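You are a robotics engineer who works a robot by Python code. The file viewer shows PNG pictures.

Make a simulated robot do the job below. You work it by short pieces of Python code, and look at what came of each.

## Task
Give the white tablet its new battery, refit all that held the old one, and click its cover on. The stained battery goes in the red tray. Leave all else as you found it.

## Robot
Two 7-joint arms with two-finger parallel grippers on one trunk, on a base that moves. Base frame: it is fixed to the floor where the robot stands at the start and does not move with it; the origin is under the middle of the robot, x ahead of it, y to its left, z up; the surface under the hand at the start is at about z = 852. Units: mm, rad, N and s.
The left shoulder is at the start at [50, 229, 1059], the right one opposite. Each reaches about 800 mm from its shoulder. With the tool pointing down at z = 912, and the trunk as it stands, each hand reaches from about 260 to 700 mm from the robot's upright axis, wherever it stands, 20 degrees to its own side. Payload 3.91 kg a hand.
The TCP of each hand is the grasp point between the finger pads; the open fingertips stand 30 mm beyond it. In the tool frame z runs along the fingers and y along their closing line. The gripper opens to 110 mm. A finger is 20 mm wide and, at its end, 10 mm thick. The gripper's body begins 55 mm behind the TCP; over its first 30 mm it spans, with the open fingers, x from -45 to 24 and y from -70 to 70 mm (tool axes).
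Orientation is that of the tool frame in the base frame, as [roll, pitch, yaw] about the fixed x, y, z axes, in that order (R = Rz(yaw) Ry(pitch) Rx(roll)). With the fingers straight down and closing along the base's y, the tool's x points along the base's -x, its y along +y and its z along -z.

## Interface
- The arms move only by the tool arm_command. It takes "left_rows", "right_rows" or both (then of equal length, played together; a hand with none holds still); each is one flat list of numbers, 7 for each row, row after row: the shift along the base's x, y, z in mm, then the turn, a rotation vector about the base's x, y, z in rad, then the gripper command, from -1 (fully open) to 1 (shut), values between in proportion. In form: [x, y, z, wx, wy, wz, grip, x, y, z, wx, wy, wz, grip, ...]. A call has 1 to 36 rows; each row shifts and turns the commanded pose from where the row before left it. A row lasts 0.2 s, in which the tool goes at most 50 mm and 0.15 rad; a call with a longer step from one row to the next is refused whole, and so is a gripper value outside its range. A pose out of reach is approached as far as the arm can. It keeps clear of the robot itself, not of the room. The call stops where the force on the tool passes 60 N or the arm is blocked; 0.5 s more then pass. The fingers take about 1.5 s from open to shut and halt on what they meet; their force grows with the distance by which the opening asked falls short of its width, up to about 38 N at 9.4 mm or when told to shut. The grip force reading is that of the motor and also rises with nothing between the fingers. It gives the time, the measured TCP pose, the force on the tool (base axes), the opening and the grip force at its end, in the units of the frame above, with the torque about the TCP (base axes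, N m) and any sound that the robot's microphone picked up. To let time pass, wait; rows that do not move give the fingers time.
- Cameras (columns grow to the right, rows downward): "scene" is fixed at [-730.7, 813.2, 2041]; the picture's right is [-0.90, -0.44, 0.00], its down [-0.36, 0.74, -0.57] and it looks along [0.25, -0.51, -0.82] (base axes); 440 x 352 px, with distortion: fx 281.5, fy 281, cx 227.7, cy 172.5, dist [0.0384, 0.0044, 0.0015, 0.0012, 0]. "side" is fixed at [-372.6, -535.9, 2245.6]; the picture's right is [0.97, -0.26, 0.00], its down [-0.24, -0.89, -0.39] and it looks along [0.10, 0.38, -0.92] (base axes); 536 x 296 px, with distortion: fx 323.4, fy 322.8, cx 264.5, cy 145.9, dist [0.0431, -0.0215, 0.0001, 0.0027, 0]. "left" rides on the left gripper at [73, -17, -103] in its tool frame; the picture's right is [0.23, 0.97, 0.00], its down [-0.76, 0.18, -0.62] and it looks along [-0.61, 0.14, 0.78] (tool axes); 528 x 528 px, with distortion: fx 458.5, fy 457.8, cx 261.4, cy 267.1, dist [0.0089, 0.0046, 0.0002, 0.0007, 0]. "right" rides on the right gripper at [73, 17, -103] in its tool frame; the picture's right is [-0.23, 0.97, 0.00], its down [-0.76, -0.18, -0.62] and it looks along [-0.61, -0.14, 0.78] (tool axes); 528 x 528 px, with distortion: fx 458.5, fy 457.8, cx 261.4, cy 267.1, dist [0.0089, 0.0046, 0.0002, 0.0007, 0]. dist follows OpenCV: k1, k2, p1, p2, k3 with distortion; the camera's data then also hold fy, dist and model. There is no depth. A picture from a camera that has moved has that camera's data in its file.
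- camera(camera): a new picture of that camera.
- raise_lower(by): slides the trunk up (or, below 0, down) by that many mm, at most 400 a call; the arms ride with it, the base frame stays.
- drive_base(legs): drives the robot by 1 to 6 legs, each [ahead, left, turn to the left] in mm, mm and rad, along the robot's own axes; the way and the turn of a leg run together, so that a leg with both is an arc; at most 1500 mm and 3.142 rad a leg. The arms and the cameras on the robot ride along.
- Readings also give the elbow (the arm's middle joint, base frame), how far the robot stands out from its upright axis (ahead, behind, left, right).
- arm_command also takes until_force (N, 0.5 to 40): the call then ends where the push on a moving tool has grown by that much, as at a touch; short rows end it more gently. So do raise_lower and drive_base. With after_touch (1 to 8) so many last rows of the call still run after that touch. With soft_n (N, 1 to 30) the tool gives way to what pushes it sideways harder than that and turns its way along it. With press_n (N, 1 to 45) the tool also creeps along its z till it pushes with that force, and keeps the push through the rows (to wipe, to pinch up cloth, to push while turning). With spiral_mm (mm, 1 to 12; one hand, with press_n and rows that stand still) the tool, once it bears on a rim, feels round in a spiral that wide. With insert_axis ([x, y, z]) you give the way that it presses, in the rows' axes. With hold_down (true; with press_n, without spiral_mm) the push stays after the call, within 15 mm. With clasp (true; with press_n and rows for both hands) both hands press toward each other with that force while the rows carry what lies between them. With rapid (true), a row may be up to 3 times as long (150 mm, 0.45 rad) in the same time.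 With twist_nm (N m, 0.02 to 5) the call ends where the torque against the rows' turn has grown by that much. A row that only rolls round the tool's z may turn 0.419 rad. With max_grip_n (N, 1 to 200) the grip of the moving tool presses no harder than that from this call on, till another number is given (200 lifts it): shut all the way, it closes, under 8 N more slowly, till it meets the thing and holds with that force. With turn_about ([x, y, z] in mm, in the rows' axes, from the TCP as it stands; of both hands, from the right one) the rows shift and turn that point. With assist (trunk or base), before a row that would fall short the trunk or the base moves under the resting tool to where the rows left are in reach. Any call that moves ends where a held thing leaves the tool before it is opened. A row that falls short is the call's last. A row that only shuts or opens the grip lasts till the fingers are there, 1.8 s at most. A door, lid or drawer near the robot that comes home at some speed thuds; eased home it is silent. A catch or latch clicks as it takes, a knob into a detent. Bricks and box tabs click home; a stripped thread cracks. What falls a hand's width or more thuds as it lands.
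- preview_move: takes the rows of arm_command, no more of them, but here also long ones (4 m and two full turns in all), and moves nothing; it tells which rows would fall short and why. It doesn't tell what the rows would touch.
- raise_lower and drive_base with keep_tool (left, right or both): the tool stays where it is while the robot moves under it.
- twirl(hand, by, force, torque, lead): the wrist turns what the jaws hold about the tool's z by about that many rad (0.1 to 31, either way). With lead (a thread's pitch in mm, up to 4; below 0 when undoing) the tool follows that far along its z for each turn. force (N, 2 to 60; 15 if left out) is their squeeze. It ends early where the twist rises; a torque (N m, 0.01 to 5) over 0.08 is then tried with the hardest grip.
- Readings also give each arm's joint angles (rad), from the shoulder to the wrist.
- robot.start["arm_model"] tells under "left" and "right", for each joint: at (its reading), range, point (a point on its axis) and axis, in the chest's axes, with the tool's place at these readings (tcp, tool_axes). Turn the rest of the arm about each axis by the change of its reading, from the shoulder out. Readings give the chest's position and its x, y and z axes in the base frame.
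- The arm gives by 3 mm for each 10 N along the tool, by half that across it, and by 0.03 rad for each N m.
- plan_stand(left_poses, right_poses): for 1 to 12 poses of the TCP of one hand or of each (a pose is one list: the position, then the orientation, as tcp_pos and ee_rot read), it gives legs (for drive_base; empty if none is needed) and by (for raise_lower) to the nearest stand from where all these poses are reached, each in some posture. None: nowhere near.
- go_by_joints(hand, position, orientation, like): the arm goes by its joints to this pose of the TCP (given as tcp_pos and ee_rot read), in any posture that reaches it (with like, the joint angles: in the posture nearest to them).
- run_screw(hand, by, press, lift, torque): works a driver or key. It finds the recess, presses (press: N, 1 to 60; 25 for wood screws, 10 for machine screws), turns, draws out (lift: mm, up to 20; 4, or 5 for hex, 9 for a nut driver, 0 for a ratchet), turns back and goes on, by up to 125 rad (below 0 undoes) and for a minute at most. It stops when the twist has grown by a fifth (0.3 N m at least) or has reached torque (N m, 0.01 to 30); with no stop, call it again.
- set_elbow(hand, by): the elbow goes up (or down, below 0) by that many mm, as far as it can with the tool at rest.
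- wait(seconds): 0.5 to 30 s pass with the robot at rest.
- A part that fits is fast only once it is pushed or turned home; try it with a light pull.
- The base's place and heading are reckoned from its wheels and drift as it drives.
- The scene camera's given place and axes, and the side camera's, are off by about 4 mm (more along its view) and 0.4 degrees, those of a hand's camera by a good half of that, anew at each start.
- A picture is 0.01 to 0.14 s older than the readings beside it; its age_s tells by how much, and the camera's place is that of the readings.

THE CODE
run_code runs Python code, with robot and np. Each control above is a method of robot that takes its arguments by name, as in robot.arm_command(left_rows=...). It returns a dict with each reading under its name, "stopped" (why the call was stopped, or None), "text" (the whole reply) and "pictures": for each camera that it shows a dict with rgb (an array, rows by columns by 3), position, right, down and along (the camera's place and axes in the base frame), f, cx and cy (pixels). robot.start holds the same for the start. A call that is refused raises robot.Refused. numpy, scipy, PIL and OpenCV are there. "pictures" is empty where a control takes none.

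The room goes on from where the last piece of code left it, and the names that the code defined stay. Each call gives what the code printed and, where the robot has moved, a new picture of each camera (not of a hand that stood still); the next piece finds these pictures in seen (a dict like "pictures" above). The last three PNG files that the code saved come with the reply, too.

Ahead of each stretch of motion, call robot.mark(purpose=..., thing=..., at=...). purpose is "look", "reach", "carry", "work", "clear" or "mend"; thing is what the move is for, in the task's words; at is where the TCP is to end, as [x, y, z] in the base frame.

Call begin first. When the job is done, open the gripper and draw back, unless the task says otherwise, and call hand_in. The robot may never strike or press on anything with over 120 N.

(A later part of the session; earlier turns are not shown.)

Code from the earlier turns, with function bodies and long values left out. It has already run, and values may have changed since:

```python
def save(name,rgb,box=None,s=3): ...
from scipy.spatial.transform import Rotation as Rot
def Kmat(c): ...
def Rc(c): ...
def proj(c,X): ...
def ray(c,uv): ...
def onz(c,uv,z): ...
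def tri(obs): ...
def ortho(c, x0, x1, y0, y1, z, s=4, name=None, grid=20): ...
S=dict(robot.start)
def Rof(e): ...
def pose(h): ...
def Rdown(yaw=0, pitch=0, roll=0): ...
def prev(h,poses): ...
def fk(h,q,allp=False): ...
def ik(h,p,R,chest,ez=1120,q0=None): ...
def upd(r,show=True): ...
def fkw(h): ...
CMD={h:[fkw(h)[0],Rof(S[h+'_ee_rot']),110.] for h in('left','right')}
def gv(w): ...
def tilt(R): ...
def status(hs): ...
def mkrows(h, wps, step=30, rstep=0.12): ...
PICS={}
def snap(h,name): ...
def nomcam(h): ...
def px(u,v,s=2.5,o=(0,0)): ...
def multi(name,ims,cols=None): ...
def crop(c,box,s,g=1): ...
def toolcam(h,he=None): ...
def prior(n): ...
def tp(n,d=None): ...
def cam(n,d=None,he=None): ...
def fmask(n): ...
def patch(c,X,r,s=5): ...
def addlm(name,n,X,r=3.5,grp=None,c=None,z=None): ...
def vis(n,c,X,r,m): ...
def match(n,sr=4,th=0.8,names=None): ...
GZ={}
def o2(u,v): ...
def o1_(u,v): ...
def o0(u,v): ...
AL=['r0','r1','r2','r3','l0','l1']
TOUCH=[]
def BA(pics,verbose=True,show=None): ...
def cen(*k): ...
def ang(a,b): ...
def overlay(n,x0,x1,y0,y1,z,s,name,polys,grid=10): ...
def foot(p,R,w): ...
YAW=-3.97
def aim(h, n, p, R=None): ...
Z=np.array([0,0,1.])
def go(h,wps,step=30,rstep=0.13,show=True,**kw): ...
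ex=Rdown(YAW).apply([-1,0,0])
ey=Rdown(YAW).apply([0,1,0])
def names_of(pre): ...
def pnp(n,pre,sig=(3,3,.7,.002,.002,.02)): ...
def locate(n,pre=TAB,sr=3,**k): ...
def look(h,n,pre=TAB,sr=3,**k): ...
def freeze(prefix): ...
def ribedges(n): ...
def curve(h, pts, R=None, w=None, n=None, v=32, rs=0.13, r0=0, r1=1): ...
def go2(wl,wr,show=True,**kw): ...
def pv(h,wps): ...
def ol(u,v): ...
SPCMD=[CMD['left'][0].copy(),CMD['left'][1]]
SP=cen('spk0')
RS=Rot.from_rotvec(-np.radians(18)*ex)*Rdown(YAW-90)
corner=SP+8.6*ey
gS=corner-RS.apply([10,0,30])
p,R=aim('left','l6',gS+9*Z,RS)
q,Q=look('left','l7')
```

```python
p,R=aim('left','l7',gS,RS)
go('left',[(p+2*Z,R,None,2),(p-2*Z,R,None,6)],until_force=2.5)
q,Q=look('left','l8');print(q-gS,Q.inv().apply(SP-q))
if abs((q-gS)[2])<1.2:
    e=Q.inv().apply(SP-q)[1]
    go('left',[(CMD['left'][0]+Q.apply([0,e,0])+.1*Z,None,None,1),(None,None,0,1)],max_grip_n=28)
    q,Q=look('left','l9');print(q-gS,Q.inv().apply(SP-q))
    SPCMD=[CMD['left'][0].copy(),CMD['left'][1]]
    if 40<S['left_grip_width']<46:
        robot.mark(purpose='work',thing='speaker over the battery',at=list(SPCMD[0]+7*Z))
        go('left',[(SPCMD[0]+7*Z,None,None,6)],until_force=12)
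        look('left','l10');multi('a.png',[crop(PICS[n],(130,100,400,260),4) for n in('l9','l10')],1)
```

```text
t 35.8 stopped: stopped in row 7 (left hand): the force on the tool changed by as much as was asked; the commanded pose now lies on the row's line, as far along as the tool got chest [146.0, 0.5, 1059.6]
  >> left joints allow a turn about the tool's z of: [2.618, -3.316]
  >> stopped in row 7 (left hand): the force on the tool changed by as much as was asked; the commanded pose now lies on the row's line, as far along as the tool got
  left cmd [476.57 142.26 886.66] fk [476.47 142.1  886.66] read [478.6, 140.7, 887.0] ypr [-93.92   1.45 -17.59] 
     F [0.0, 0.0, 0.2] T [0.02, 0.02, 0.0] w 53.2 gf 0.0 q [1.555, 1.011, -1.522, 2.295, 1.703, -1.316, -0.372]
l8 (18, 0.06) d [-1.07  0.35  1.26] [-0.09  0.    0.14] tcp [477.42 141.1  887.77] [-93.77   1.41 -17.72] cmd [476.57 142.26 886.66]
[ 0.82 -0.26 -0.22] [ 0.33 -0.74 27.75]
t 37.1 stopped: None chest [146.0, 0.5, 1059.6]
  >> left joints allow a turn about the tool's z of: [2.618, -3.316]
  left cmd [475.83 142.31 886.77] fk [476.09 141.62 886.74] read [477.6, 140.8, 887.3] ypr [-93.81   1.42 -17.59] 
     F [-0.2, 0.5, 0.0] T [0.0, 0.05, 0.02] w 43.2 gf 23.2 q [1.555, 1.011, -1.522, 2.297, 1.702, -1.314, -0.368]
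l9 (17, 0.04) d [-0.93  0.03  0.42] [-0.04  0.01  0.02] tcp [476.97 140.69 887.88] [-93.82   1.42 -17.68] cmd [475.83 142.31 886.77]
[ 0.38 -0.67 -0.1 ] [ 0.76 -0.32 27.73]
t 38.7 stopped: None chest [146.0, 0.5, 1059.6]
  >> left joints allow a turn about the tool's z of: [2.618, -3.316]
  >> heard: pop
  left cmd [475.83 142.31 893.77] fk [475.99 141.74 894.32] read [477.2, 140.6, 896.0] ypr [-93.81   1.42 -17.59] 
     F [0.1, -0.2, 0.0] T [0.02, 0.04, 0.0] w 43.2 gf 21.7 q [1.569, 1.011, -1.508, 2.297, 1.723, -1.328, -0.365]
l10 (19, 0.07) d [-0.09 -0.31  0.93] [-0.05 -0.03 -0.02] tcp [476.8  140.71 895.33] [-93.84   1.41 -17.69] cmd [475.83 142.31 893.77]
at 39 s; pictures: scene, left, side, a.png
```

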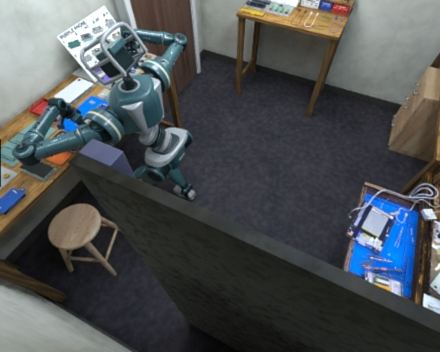

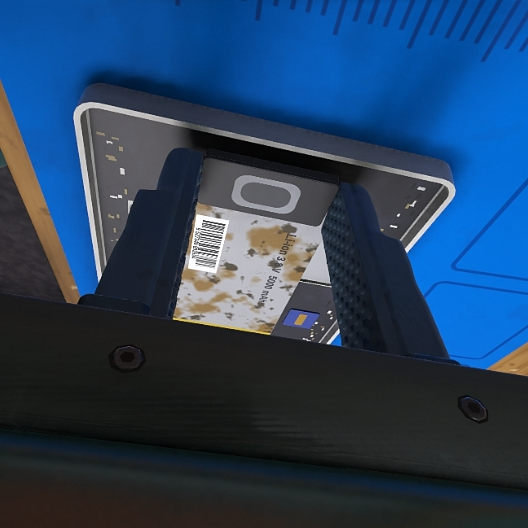

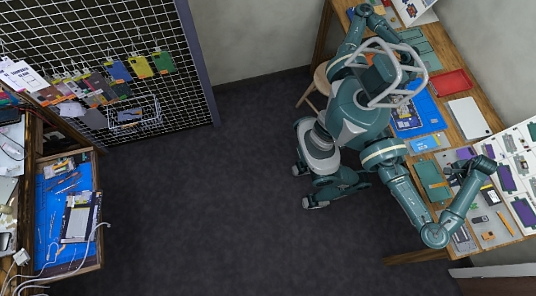

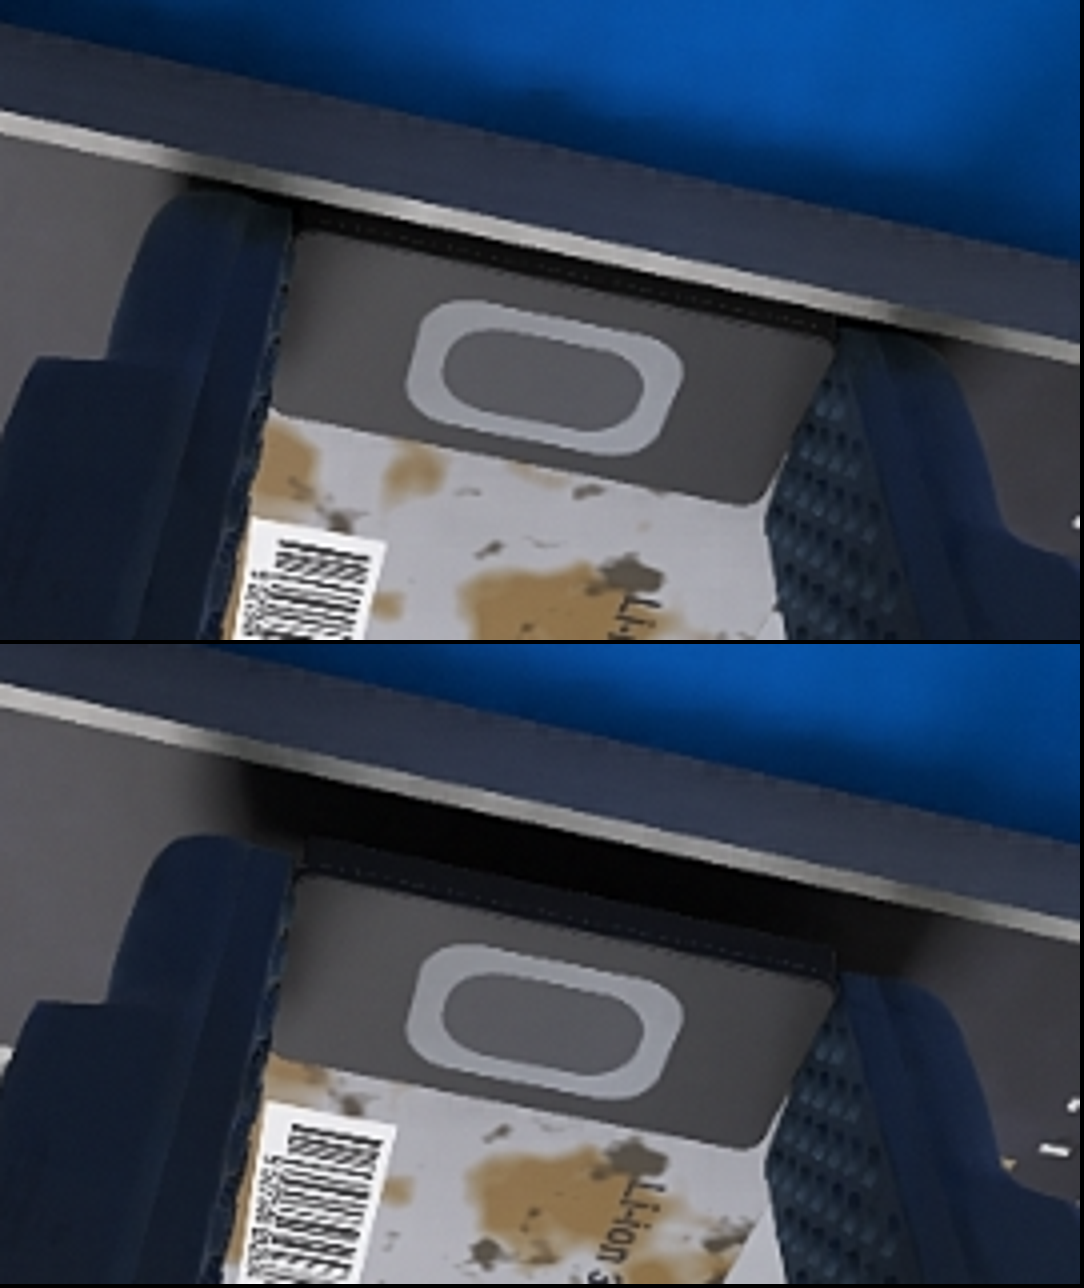

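```python
robot.mark(purpose='carry',thing='speaker over the battery',at=[588,140,883])
go('left',curve('left',[[485,142,908],[535,141,914],[582,140,905],[588,140,887]],n=6),show=False)
go('left',[([588,140,880],None,None,9)],until_force=2.5)
snap('left','l11');SPPARK=[CMD['left'][0].copy(),CMD['left'][1]]
if S['stopped']:
    robot.mark(purpose='clear',thing='speaker over the battery',at=[588,140,905])
    go('left',[(None,None,66,1)],show=False)
    snap('left','l12')
    multi('a.png',[crop(PICS[n],(130,100,400,260),4) for n in('l11','l12')],1)
ortho(cam('r2'),395,545,-70,160,GZ['deck'],6,'b.png',10);
```

```text
t 42.5 stopped: stopped in row 8 (left hand): the force on the tool changed by as much as was asked; the commanded pose now lies on the row's line, as far along as the tool got chest [146.0, 0.5, 1059.6]
  >> left joints allow a turn about the tool's z of: [2.269, -3.665]
  >> stopped in row 8 (left hand): the force on the tool changed by as much as was asked; the commanded pose now lies on the row's line, as far along as the tool got
  left cmd [588.   140.   883.64] fk [588.31 139.62 883.64] read [590.2, 138.7, 883.5] ypr [-93.76   1.63 -17.64] 
     F [0.3, -0.2, 1.1] T [0.01, -0.01, -0.01] w 43.2 gf 23.1 q [1.536, 0.826, -1.511, 1.855, 1.74, -1.358, -0.63]
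at 43 s; pictures: scene, left, side, a.png, b.png
```

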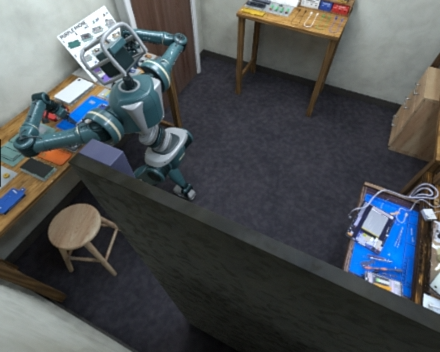

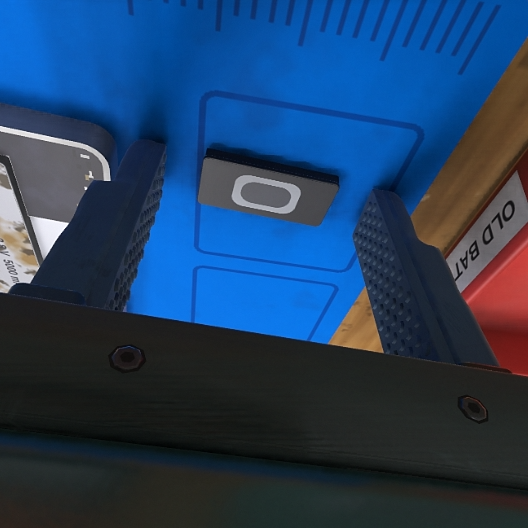

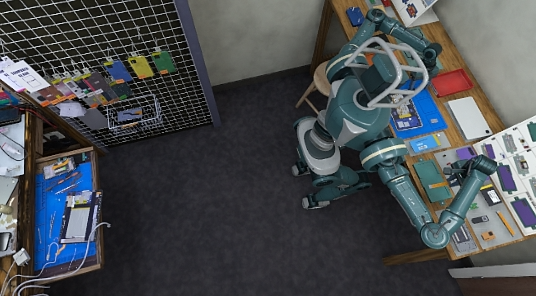

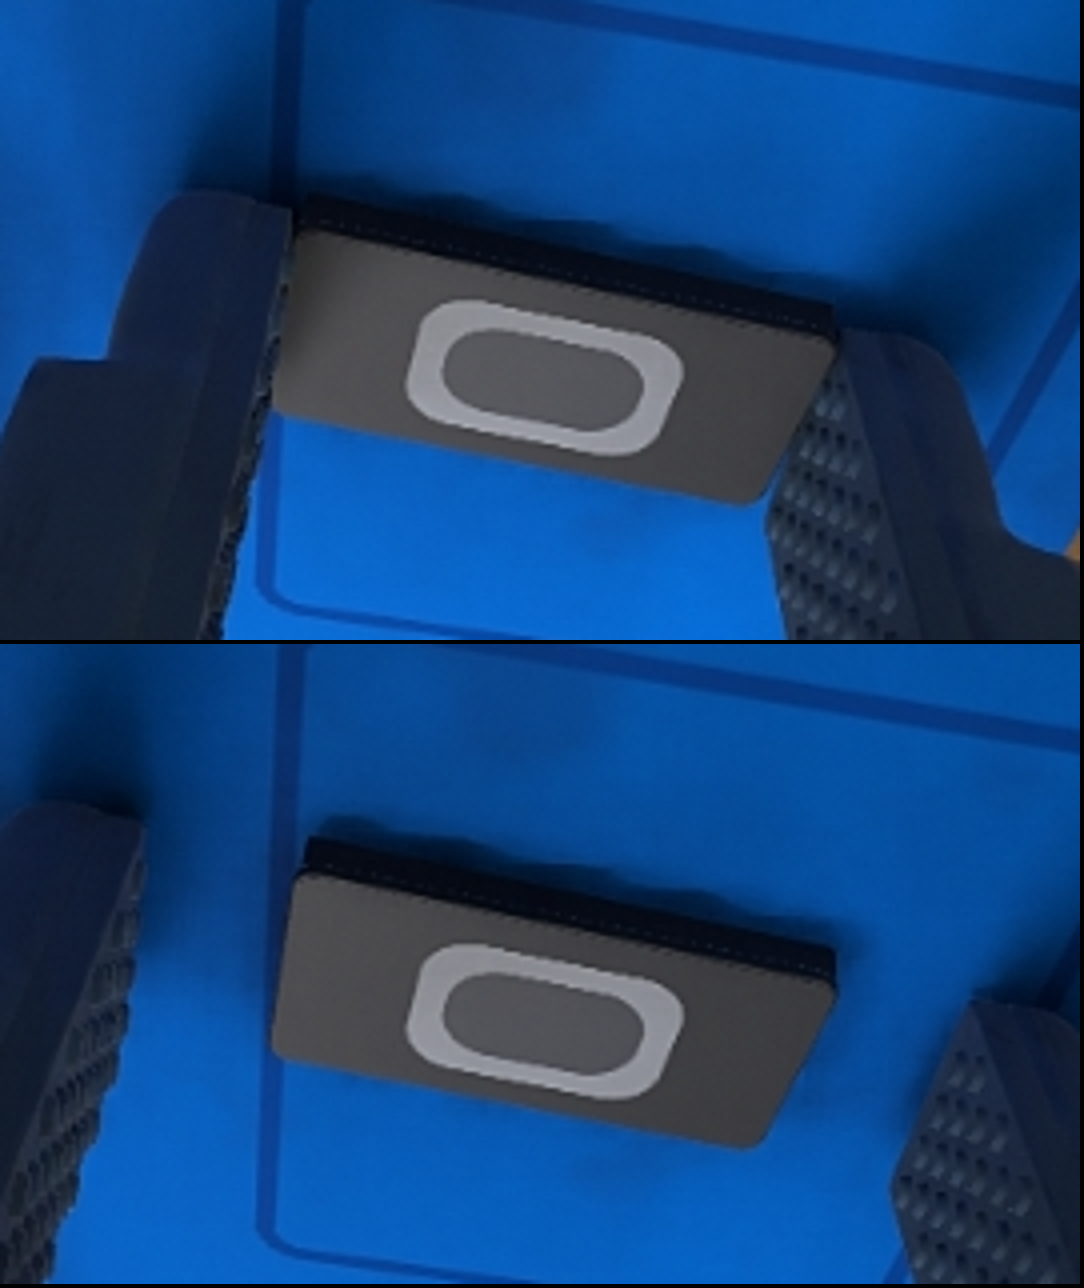

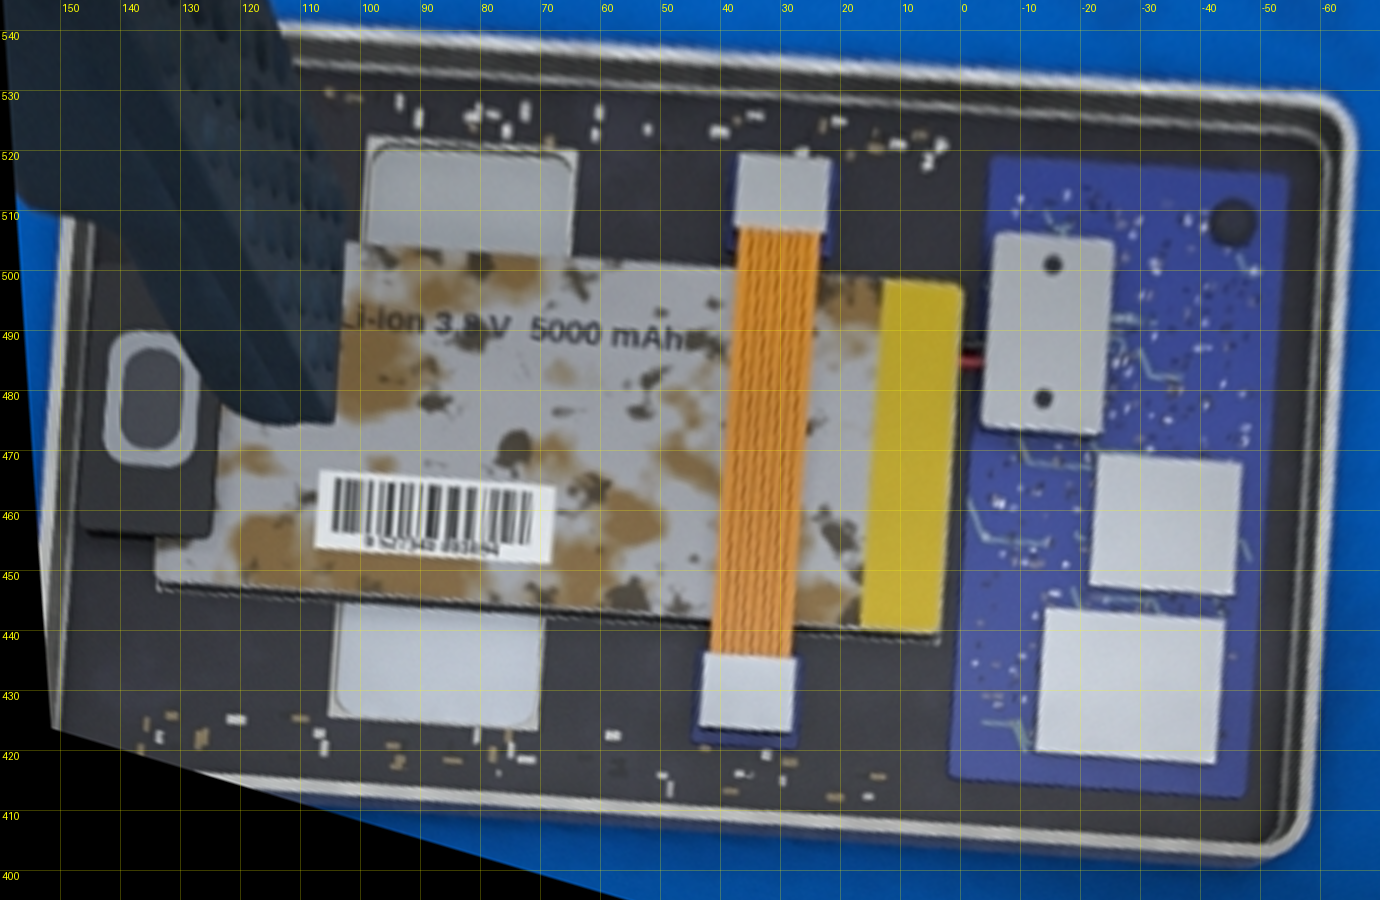

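```python
BC=SP-52*ey; print(BC)
robot.mark(purpose='reach',thing='stained battery',at=[BC[0],BC[1],886])
p,R=aim('left','l4',[BC[0],BC[1],905],Rdown(YAW-90))
go('left',curve('left',[[587,140,905],[530,112,920],p],R,66,n=7,r0=.14))
q,Q=look('left','l13');save('a.png',PICS['l13']['rgb'],(0,0,528,400),2.5)
overlay('l13',400,545,-20,150,GZ['old'],7,'b.png',foot(q,Q,66))
```

```text
[472.42  81.14 861.24]
t 44.9 stopped: None chest [146.0, 0.7, 1059.5]
  >> left joints allow a turn about the tool's z of: [2.967, -2.967]
  left cmd [471.71  81.94 904.55] fk [470.79  82.13 903.11] read [472.1, 81.4, 904.1] ypr [-93.77  -0.24  -0.3 ] 
     F [0.5, 1.3, -0.3] T [0.04, -0.04, -0.02] w 66.1 gf 0.0 q [1.702, 0.583, -1.58, 2.199, 1.693, -1.553, -0.023]
l13 (30, 0.11) d [-0.01 -0.36  0.34] [-0.01  0.04  0.02] tcp [472.05  81.15 903.82] [-93.77  -0.17  -0.25] cmd [471.71  81.94 904.55]
at 45 s; pictures: scene, left, side, a.png, b.png
```

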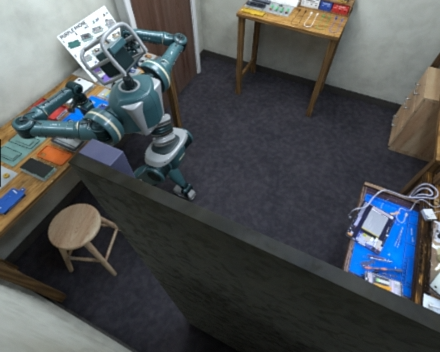

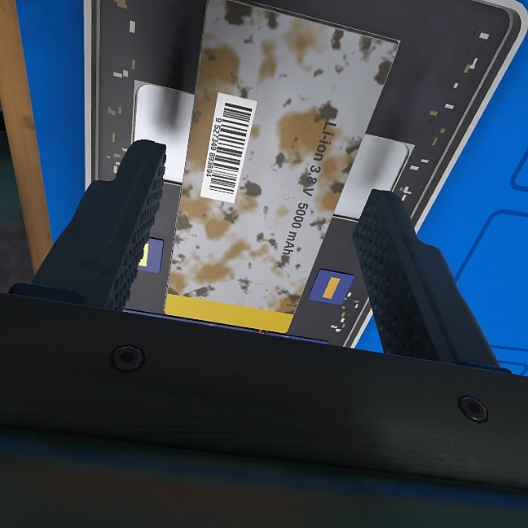

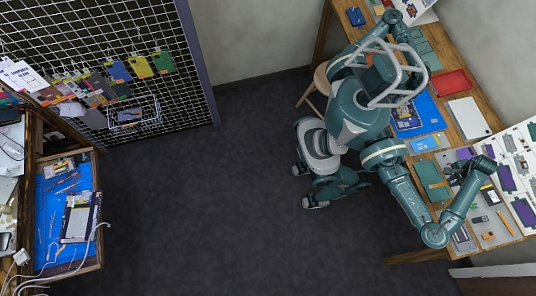

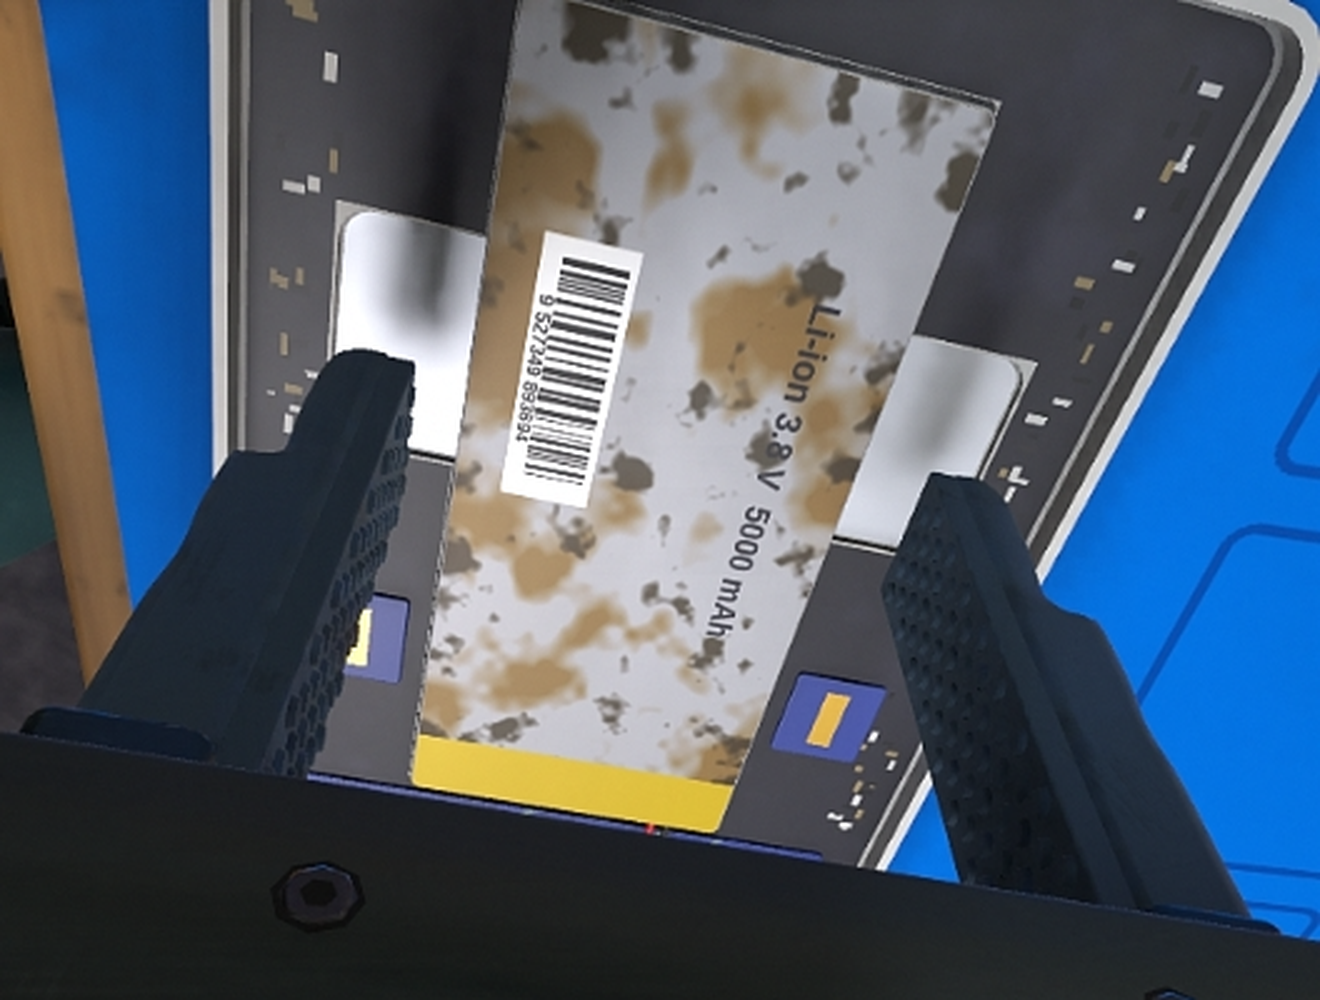

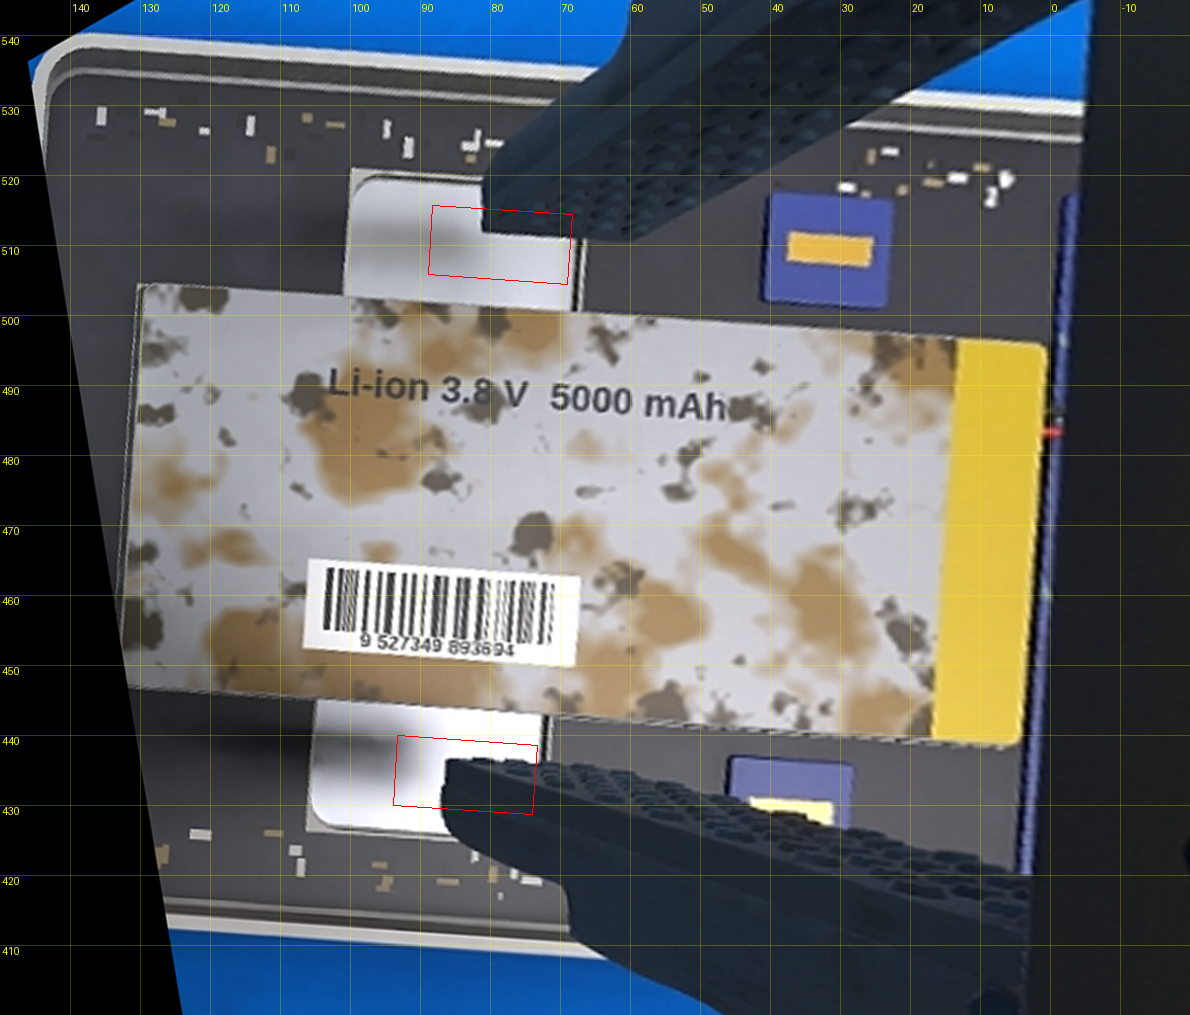

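```python
BC=SP-51*ey
p,R=aim('left','l13',[BC[0],BC[1],888],Rdown(YAW-90))
go('left',[(p,R,None,2),(p-6.5*Z,R,None,8)],until_force=2.5)
q,Q=look('left','l14');print(Q.inv().apply(BC-q))
if q[2]<887:
    e=Q.inv().apply(BC-q)[1]
    go('left',[(CMD['left'][0]+Q.apply([0,e,0])+.3*Z,None,None,1),(None,None,0,1)],max_grip_n=22)
    q,Q=look('left','l15');print(Q.inv().apply(BC-q))
    BTCMD=[CMD['left'][0].copy(),CMD['left'][1]];freeze('old')
    if 54<S['left_grip_width']<60:
        robot.mark(purpose='work',thing='stained battery',at=list(BTCMD[0]+8*Z))
        go('left',[(BTCMD[0]+8*Z,None,None,7)],until_force=12)
        look('left','l16');multi('a.png',[crop(PICS[n],(0,0,528,330),2) for n in('l15','l16')],1)
```

```text
t 47.6 stopped: stopped in row 10 (left hand): the force on the tool changed by as much as was asked; the commanded pose now lies on the row's line, as far along as the tool got chest [146.0, 0.5, 1059.5]
  >> left joints allow a turn about the tool's z of: [2.967, -2.967]
  >> stopped in row 10 (left hand): the force on the tool changed by as much as was asked; the commanded pose now lies on the row's line, as far along as the tool got
  left cmd [472.14  82.94 883.94] fk [471.97  82.31 883.94] read [472.7, 81.4, 884.4] ypr [-94.23   0.03   0.06] 
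     F [0.4, -0.8, -0.1] T [-0.03, -0.01, 0.01] w 66.1 gf 0.0 q [1.663, 0.579, -1.611, 2.196, 1.641, -1.536, -0.031]
l14 (28, 0.11) d [-0.16 -0.27  0.34] [-0.01  0.14 -0.05] tcp [473.03  81.76 884.53] [-94.32   0.18   0.11] cmd [472.14  82.94 883.94]
[ 0.31 -0.49 23.28]
t 48.8 stopped: None chest [146.0, 0.5, 1059.5]
  >> left joints allow a turn about the tool's z of: [2.967, -2.967]
  left cmd [471.65  82.97 884.24] fk [471.52  82.06 883.9 ] read [472.2, 81.0, 884.4] ypr [-94.17   0.03   0.06] 
     F [-0.4, -0.2, 0.5] T [0.01, 0.0, 0.02] w 57.1 gf 22.4 q [1.663, 0.578, -1.611, 2.197, 1.641, -1.536, -0.028]
l15 (28, 0.11) d [0.31 0.09 0.2 ] [-0.    0.11 -0.16] tcp [472.88  81.38 884.58] [-94.36   0.16   0.12] cmd [471.65  82.97 884.24]
[ 0.69 -0.39 23.33]
t 50.5 stopped: None chest [146.1, 0.5, 1059.5]
  >> left joints allow a turn about the tool's z of: [2.967, -2.967]
  left cmd [471.65  82.97 892.24] fk [471.43  82.83 891.58] read [472.5, 82.5, 892.1] ypr [-94.11   0.01   0.35] 
     F [-0.7, -0.1, -2.8] T [0.07, -0.05, -0.02] w 57.1 gf 22.2 q [1.677, 0.579, -1.597, 2.197, 1.662, -1.55, -0.03]
l16 (3, 1.15) d [ 2.21  0.67 -0.74] [-0.   -0.02 -0.26] tcp [474.56  82.94 891.23] [-94.46   0.03   0.31] cmd [471.65  82.97 892.24]
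at 51 s; pictures: scene, left, side, a.png
```

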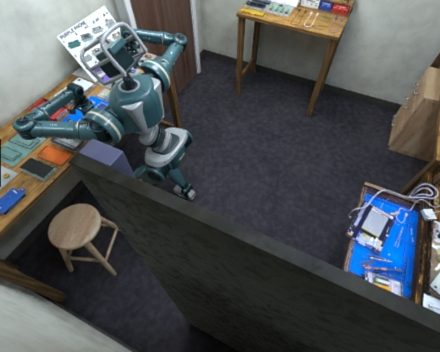

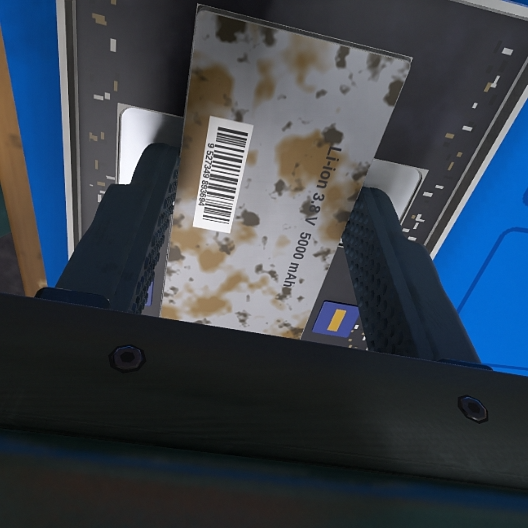

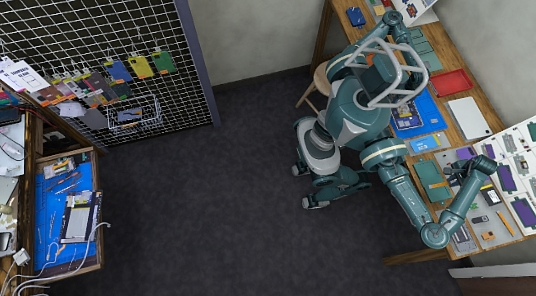

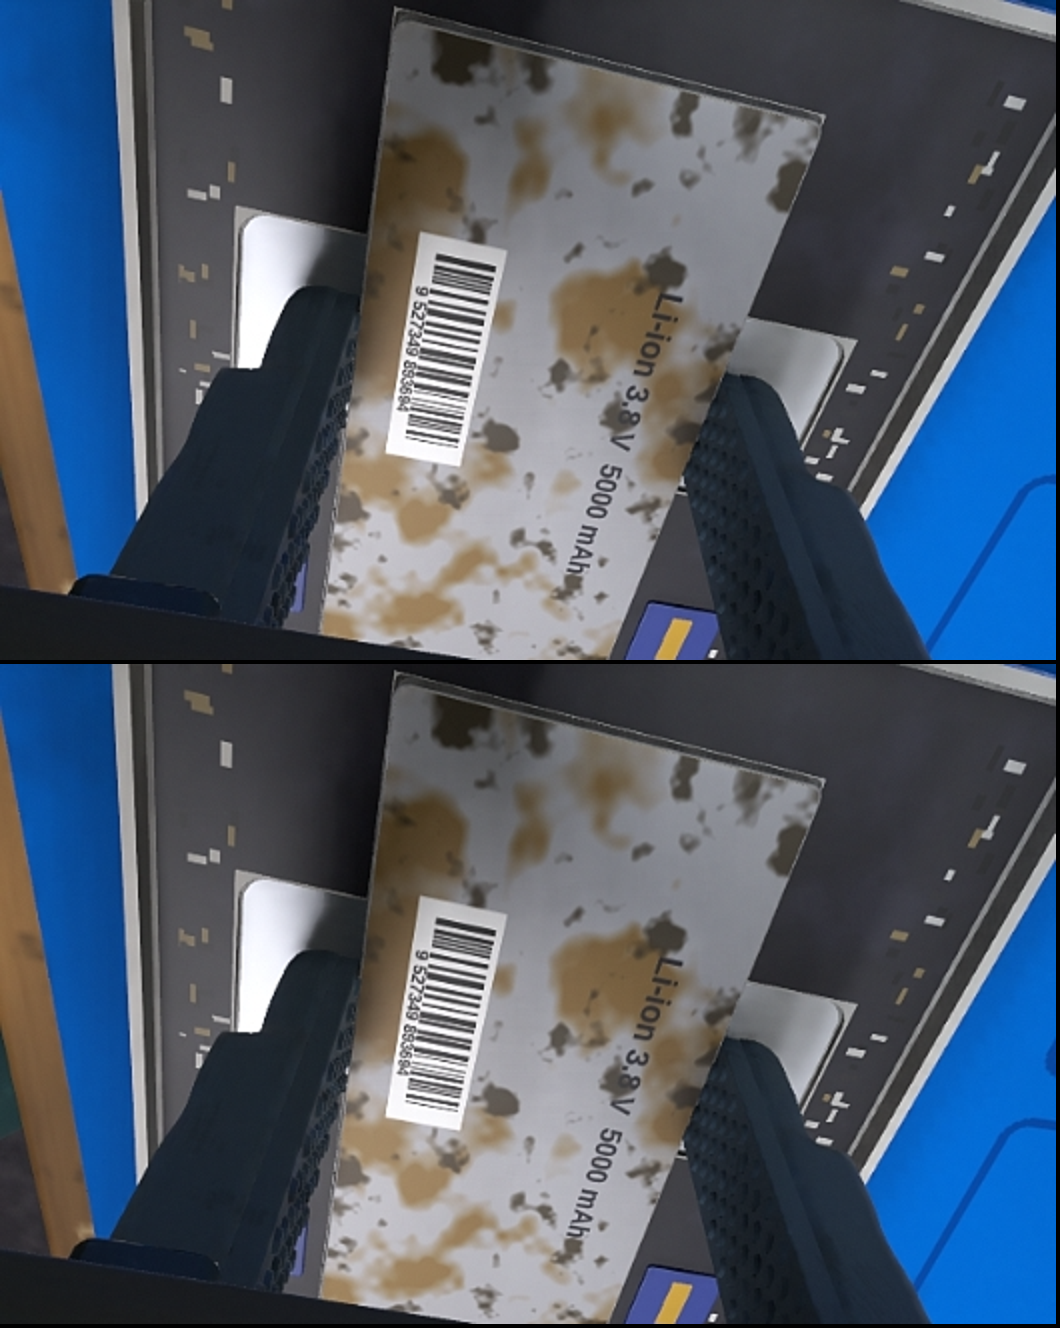

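```python
robot.mark(purpose='mend',thing='white tablet',at=list(BTCMD[0]))
go('left',[(BTCMD[0]+2*Z,None,None,2),(BTCMD[0]+.1*Z,None,None,2)])
look('left','l17')
robot.mark(purpose='carry',thing='ribbon cable over the battery',at=[555,-84,884])
go('right',curve('right',[[515,-190,950],[552,-90,910],[555,-84,890]],n=10),show=False)
go('right',[([555,-84,881.5],None,None,9)],until_force=2.5)
snap('right','r14');print(ribedges('r14'));RBPARK=[CMD['right'][0].copy(),CMD['right'][1]]
```

```text
t 51.4 stopped: None chest [146.1, 0.5, 1059.5]
  >> left joints allow a turn about the tool's z of: [2.967, -2.967]
  left cmd [471.65  82.97 884.34] fk [472.1   82.67 884.41] read [472.8, 81.8, 885.1] ypr [-94.11   0.07   0.35] 
     F [0.0, -0.1, -3.3] T [0.1, -0.02, 0.0] w 57.1 gf 21.9 q [1.663, 0.578, -1.609, 2.196, 1.641, -1.541, -0.03]
l17 (12, 0.15) d [-0.25 -1.    0.24] [-0.07  0.01 -0.13] tcp [472.8   81.29 884.46] [-94.31   0.05   0.28] cmd [471.65  82.97 884.34]
t 56.3 stopped: stopped in row 9 (right hand): the force on the tool changed by as much as was asked; the commanded pose now lies on the row's line, as far along as the tool got chest [146.4, -1.0, 1061.1]
  >> right joints allow a turn about the tool's z of: [4.712, -1.222]
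  >> stopped in row 9 (right hand): the force on the tool changed by as much as was asked; the commanded pose now lies on the row's line, as far along as the tool got
  right cmd [555.   -84.   884.49] fk [554.71 -84.78 884.59] read [556.1, -83.4, 883.2] ypr [-3.7   0.1   0.21] 
     F [-0.3, -0.4, 0.9] T [-0.02, 0.01, -0.02] w 13.9 gf 29.6 q [1.651, 0.546, -1.62, 1.901, -1.504, 1.539, -1.724]
[[198.5, 52.4], [211.1, 49.2], [225.0, 46.1], [238.9, 42.8]]
at 56 s; pictures: scene, right, left, side
```

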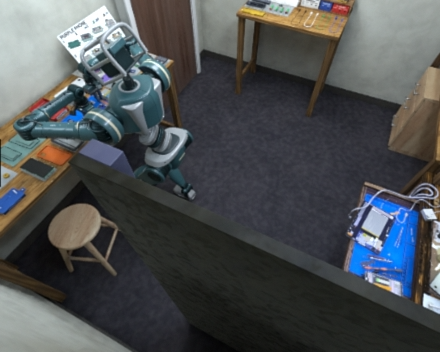

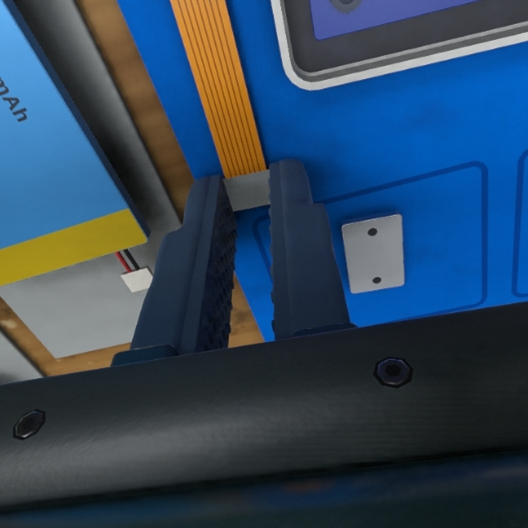

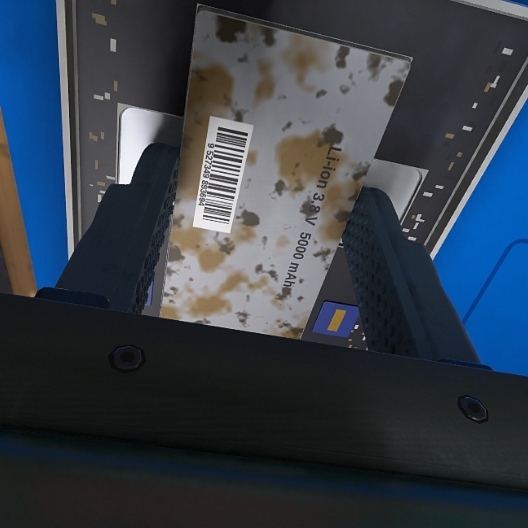

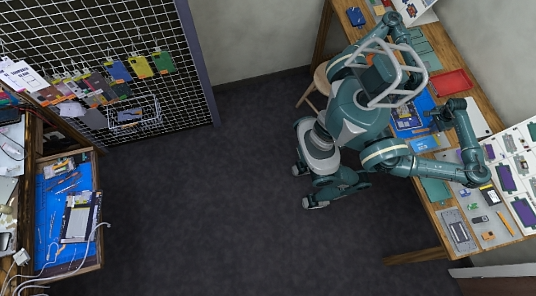

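```python
robot.mark(purpose='clear',thing='ribbon cable over the battery',at=[555,-84,905])
go('right',[(None,None,25,1)],show=False,max_grip_n=200)
snap('right','r15');print(ribedges('r15'))
RH=Rot.from_rotvec(np.radians(28)*ex)*Rdown(YAW)
gH=np.array([458,-30,GZ['chip']])-RH.apply([0,-10,30]);print(gH)
robot.mark(purpose='reach',thing='white tablet',at=list(gH))
w1=[([555,-84,900],None,25,1)]
c0=list(CMD['right']);CMD['right']=[np.array([555,-84,900.]),c0[1],25];w2=curve('right',[[520,-72,915],gH+9*Z],RH,0,n=6);CMD['right']=c0
print(pv('right',w1+w2))
go2([(CMD['left'][0]-.7*Z,None,None,1)],w1+w2)
q,Q=look('right','r16');print(q+Q.apply([0,-10,30]))
save('a.png',robot.camera(camera='side')['pictures']['side']['rgb'],(370,40,490,180),7)
```

```text
[[198.4, 52.4], [211.1, 49.2], [224.9, 46.1], [238.8, 42.8]]
[457.64 -35.24 890.23]
every row is in reach
t 58.7 stopped: None chest [146.4, -0.9, 1061.2]
  >> left joints allow a turn about the tool's z of: [2.967, -2.967]
  >> right joints allow a turn about the tool's z of: [4.363, -1.396]
  left cmd [471.65  82.97 883.64] fk [472.55  81.32 886.46] read [472.7, 82.0, 884.6] ypr [-94.23   0.08   0.12] 
     F [-0.1, -0.2, -0.3] T [-0.02, 0.04, 0.02] w 57.1 gf 21.9 q [1.662, 0.581, -1.607, 2.197, 1.641, -1.539, -0.031]
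  right cmd [457.64 -35.24 899.23] fk [456.67 -35.83 900.17] read [458.7, -35.8, 899.6] ypr [-3.24 -2.04 27.81] 
     F [0.6, -0.5, 0.4] T [0.0, 0.04, -0.01] w 0.0 gf 29.2 q [1.504, 0.74, -1.475, 2.34, -1.621, 1.157, -1.47]
r16 (18, 0.31) d [-0.52  0.98 -1.35] [-0.05 -0.02 -0.07] tcp [457.83 -34.98 898.4 ] [-3.34 -2.09 27.76] cmd [457.64 -35.24 899.23]
[458.34 -29.84 867.2 ]
at 59 s; pictures: scene, right, side, a.png
```

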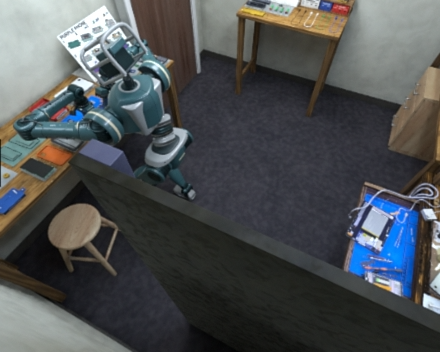

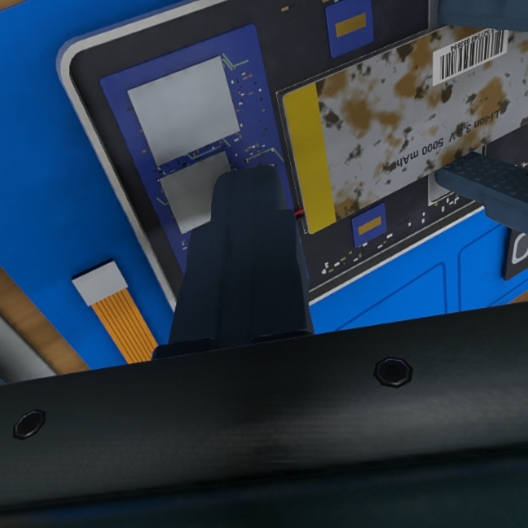

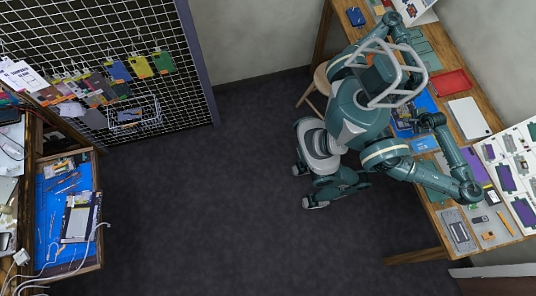

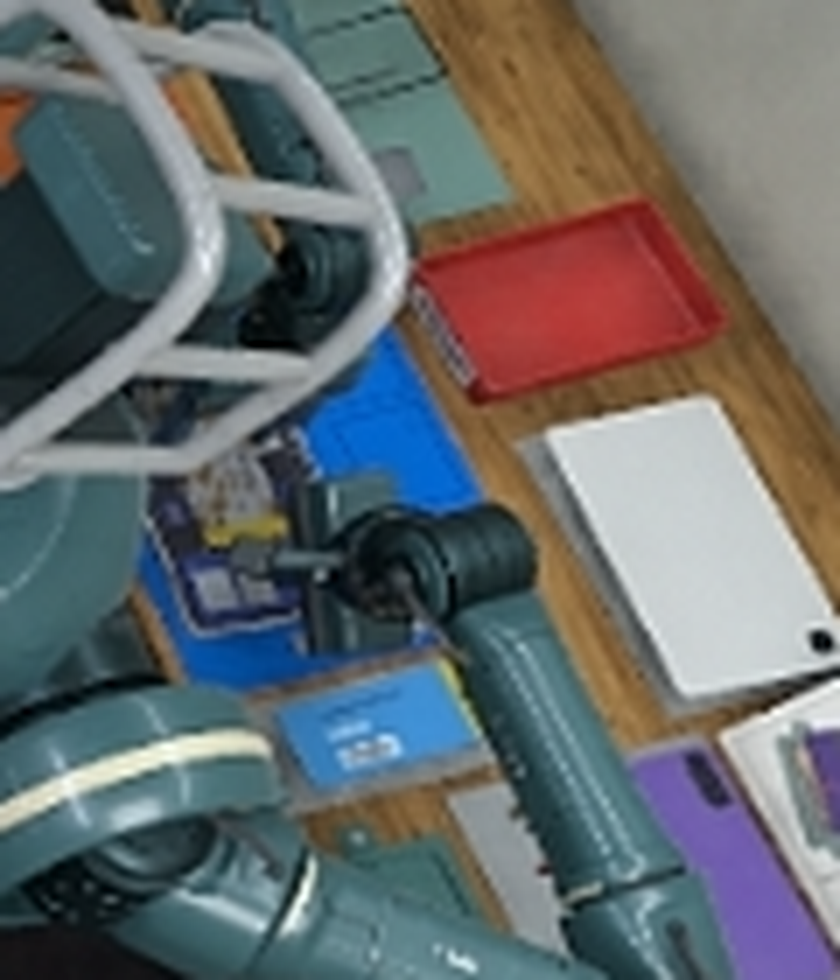

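```python
SIDE2=robot.camera(camera='side')['pictures']['side']
robot.mark(purpose='work',thing='white tablet',at=list(gH))
go('right',[(CMD['right'][0]-7*Z,None,None,2)],show=False)
go('right',[(None,None,None,4)],press_n=15,insert_axis=[0,0,-1],hold_down=True)
q,Q=look('right','r17');print(q+Q.apply([0,-10,30]))
```

```text
t 60.4 stopped: None chest [145.9, -1.0, 1061.2]
  >> right joints allow a turn about the tool's z of: [4.538, -1.396]
  right cmd [457.5  -35.99 889.42] fk [457.8  -35.99 889.52] read [459.4, -36.1, 888.0] ypr [-3.22 -2.2  28.38] 
     F [-1.3, -2.2, 14.9] T [0.06, 0.1, -0.02] w 0.0 gf 29.4 q [1.475, 0.747, -1.492, 2.34, -1.663, 1.136, -1.477]
     right_mean force [-1.16, -0.79, 11.01]
r17 (17, 0.26) d [ 0.    1.59 -0.61] [-0.05  0.07 -0.04] tcp [457.92 -35.27 887.28] [-3.25 -2.12 28.3 ] cmd [457.5  -35.99 889.42]
[458.46 -29.84 856.14]
at 60 s; pictures: scene, right, side
```

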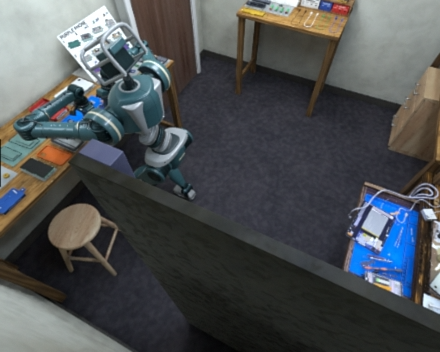

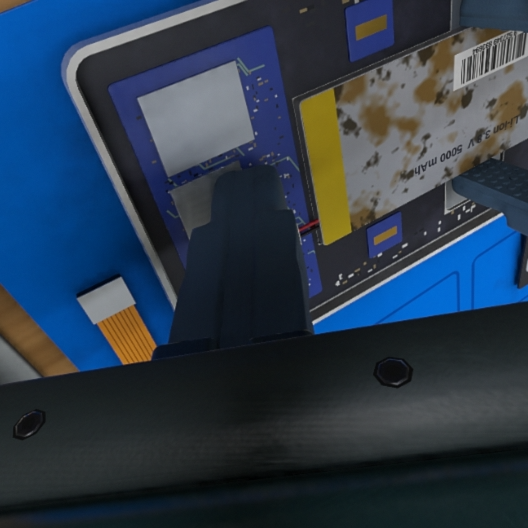

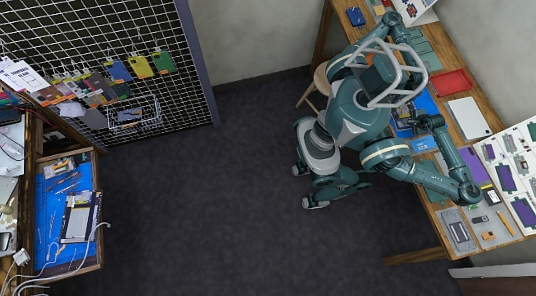

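```python
robot.mark(purpose='work',thing='stained battery',at=list(BTCMD[0]+7*Z))
go('left',[(BTCMD[0]+7*Z,None,None,7)],until_force=14)
look('left','l18');snap('right','r18');status(['right'])
```

```text
t 62.1 stopped: None chest [146.1, -1.4, 1060.1]
  >> left joints allow a turn about the tool's z of: [2.967, -2.967]
  >> heard: pop
  left cmd [471.65  82.97 891.24] fk [472.98  80.75 892.85] read [473.8, 81.7, 891.3] ypr [-94.29  -0.05   0.17] 
     F [0.3, -0.7, -0.5] T [0.01, -0.03, -0.05] w 57.1 gf 22.1 q [1.674, 0.581, -1.593, 2.194, 1.66, -1.55, -0.033]
l18 (11, 0.1) d [-0.9  -0.04  0.98] [ 0.    0.   -0.07] tcp [472.47  81.29 891.8 ] [-94.34  -0.02   0.15] cmd [471.65  82.97 891.24]
t 62.1 stopped: None chest [146.1, -1.4, 1060.1]
  >> left joints allow a turn about the tool's z of: [2.967, -2.967]
  >> heard: pop
  right cmd [457.5  -35.99 889.42] fk [457.85 -36.39 888.44] read [459.4, -36.1, 888.1] ypr [-3.17 -2.17 28.38] 
     F [-1.9, -1.1, 14.1] T [0.0, 0.04, 0.02] w 0.0 gf 29.7 q [1.475, 0.747, -1.492, 2.34, -1.662, 1.136, -1.478]
at 62 s; pictures: scene, left, side
```

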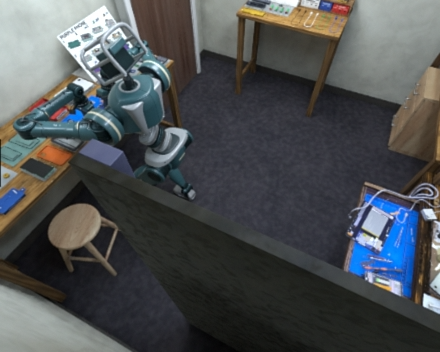

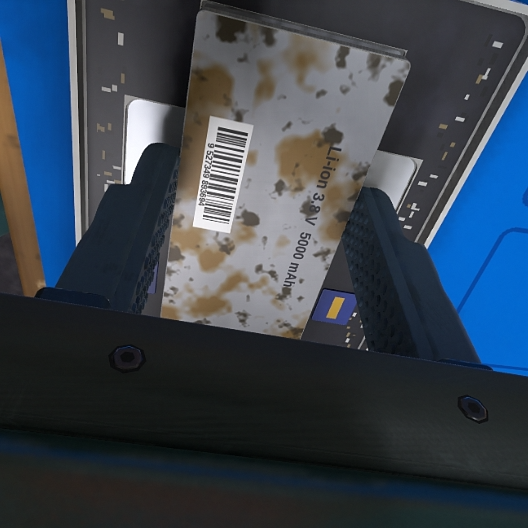

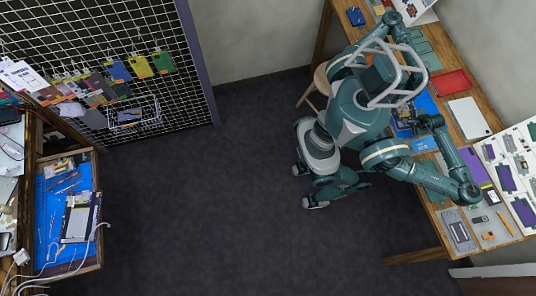

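```python
multi('a.png',[crop(PICS[n],(220,60,400,300),4) for n in('r17','r18')])
ortho(SIDE2,620,900,-240,220,856,2.8,'b.png',20)
ortho(cam('r0'),400,600,-200,-100,GZ['new'],6,'c.png',10);
```

```text
at 62 s; pictures: a.png, b.png, c.png
```

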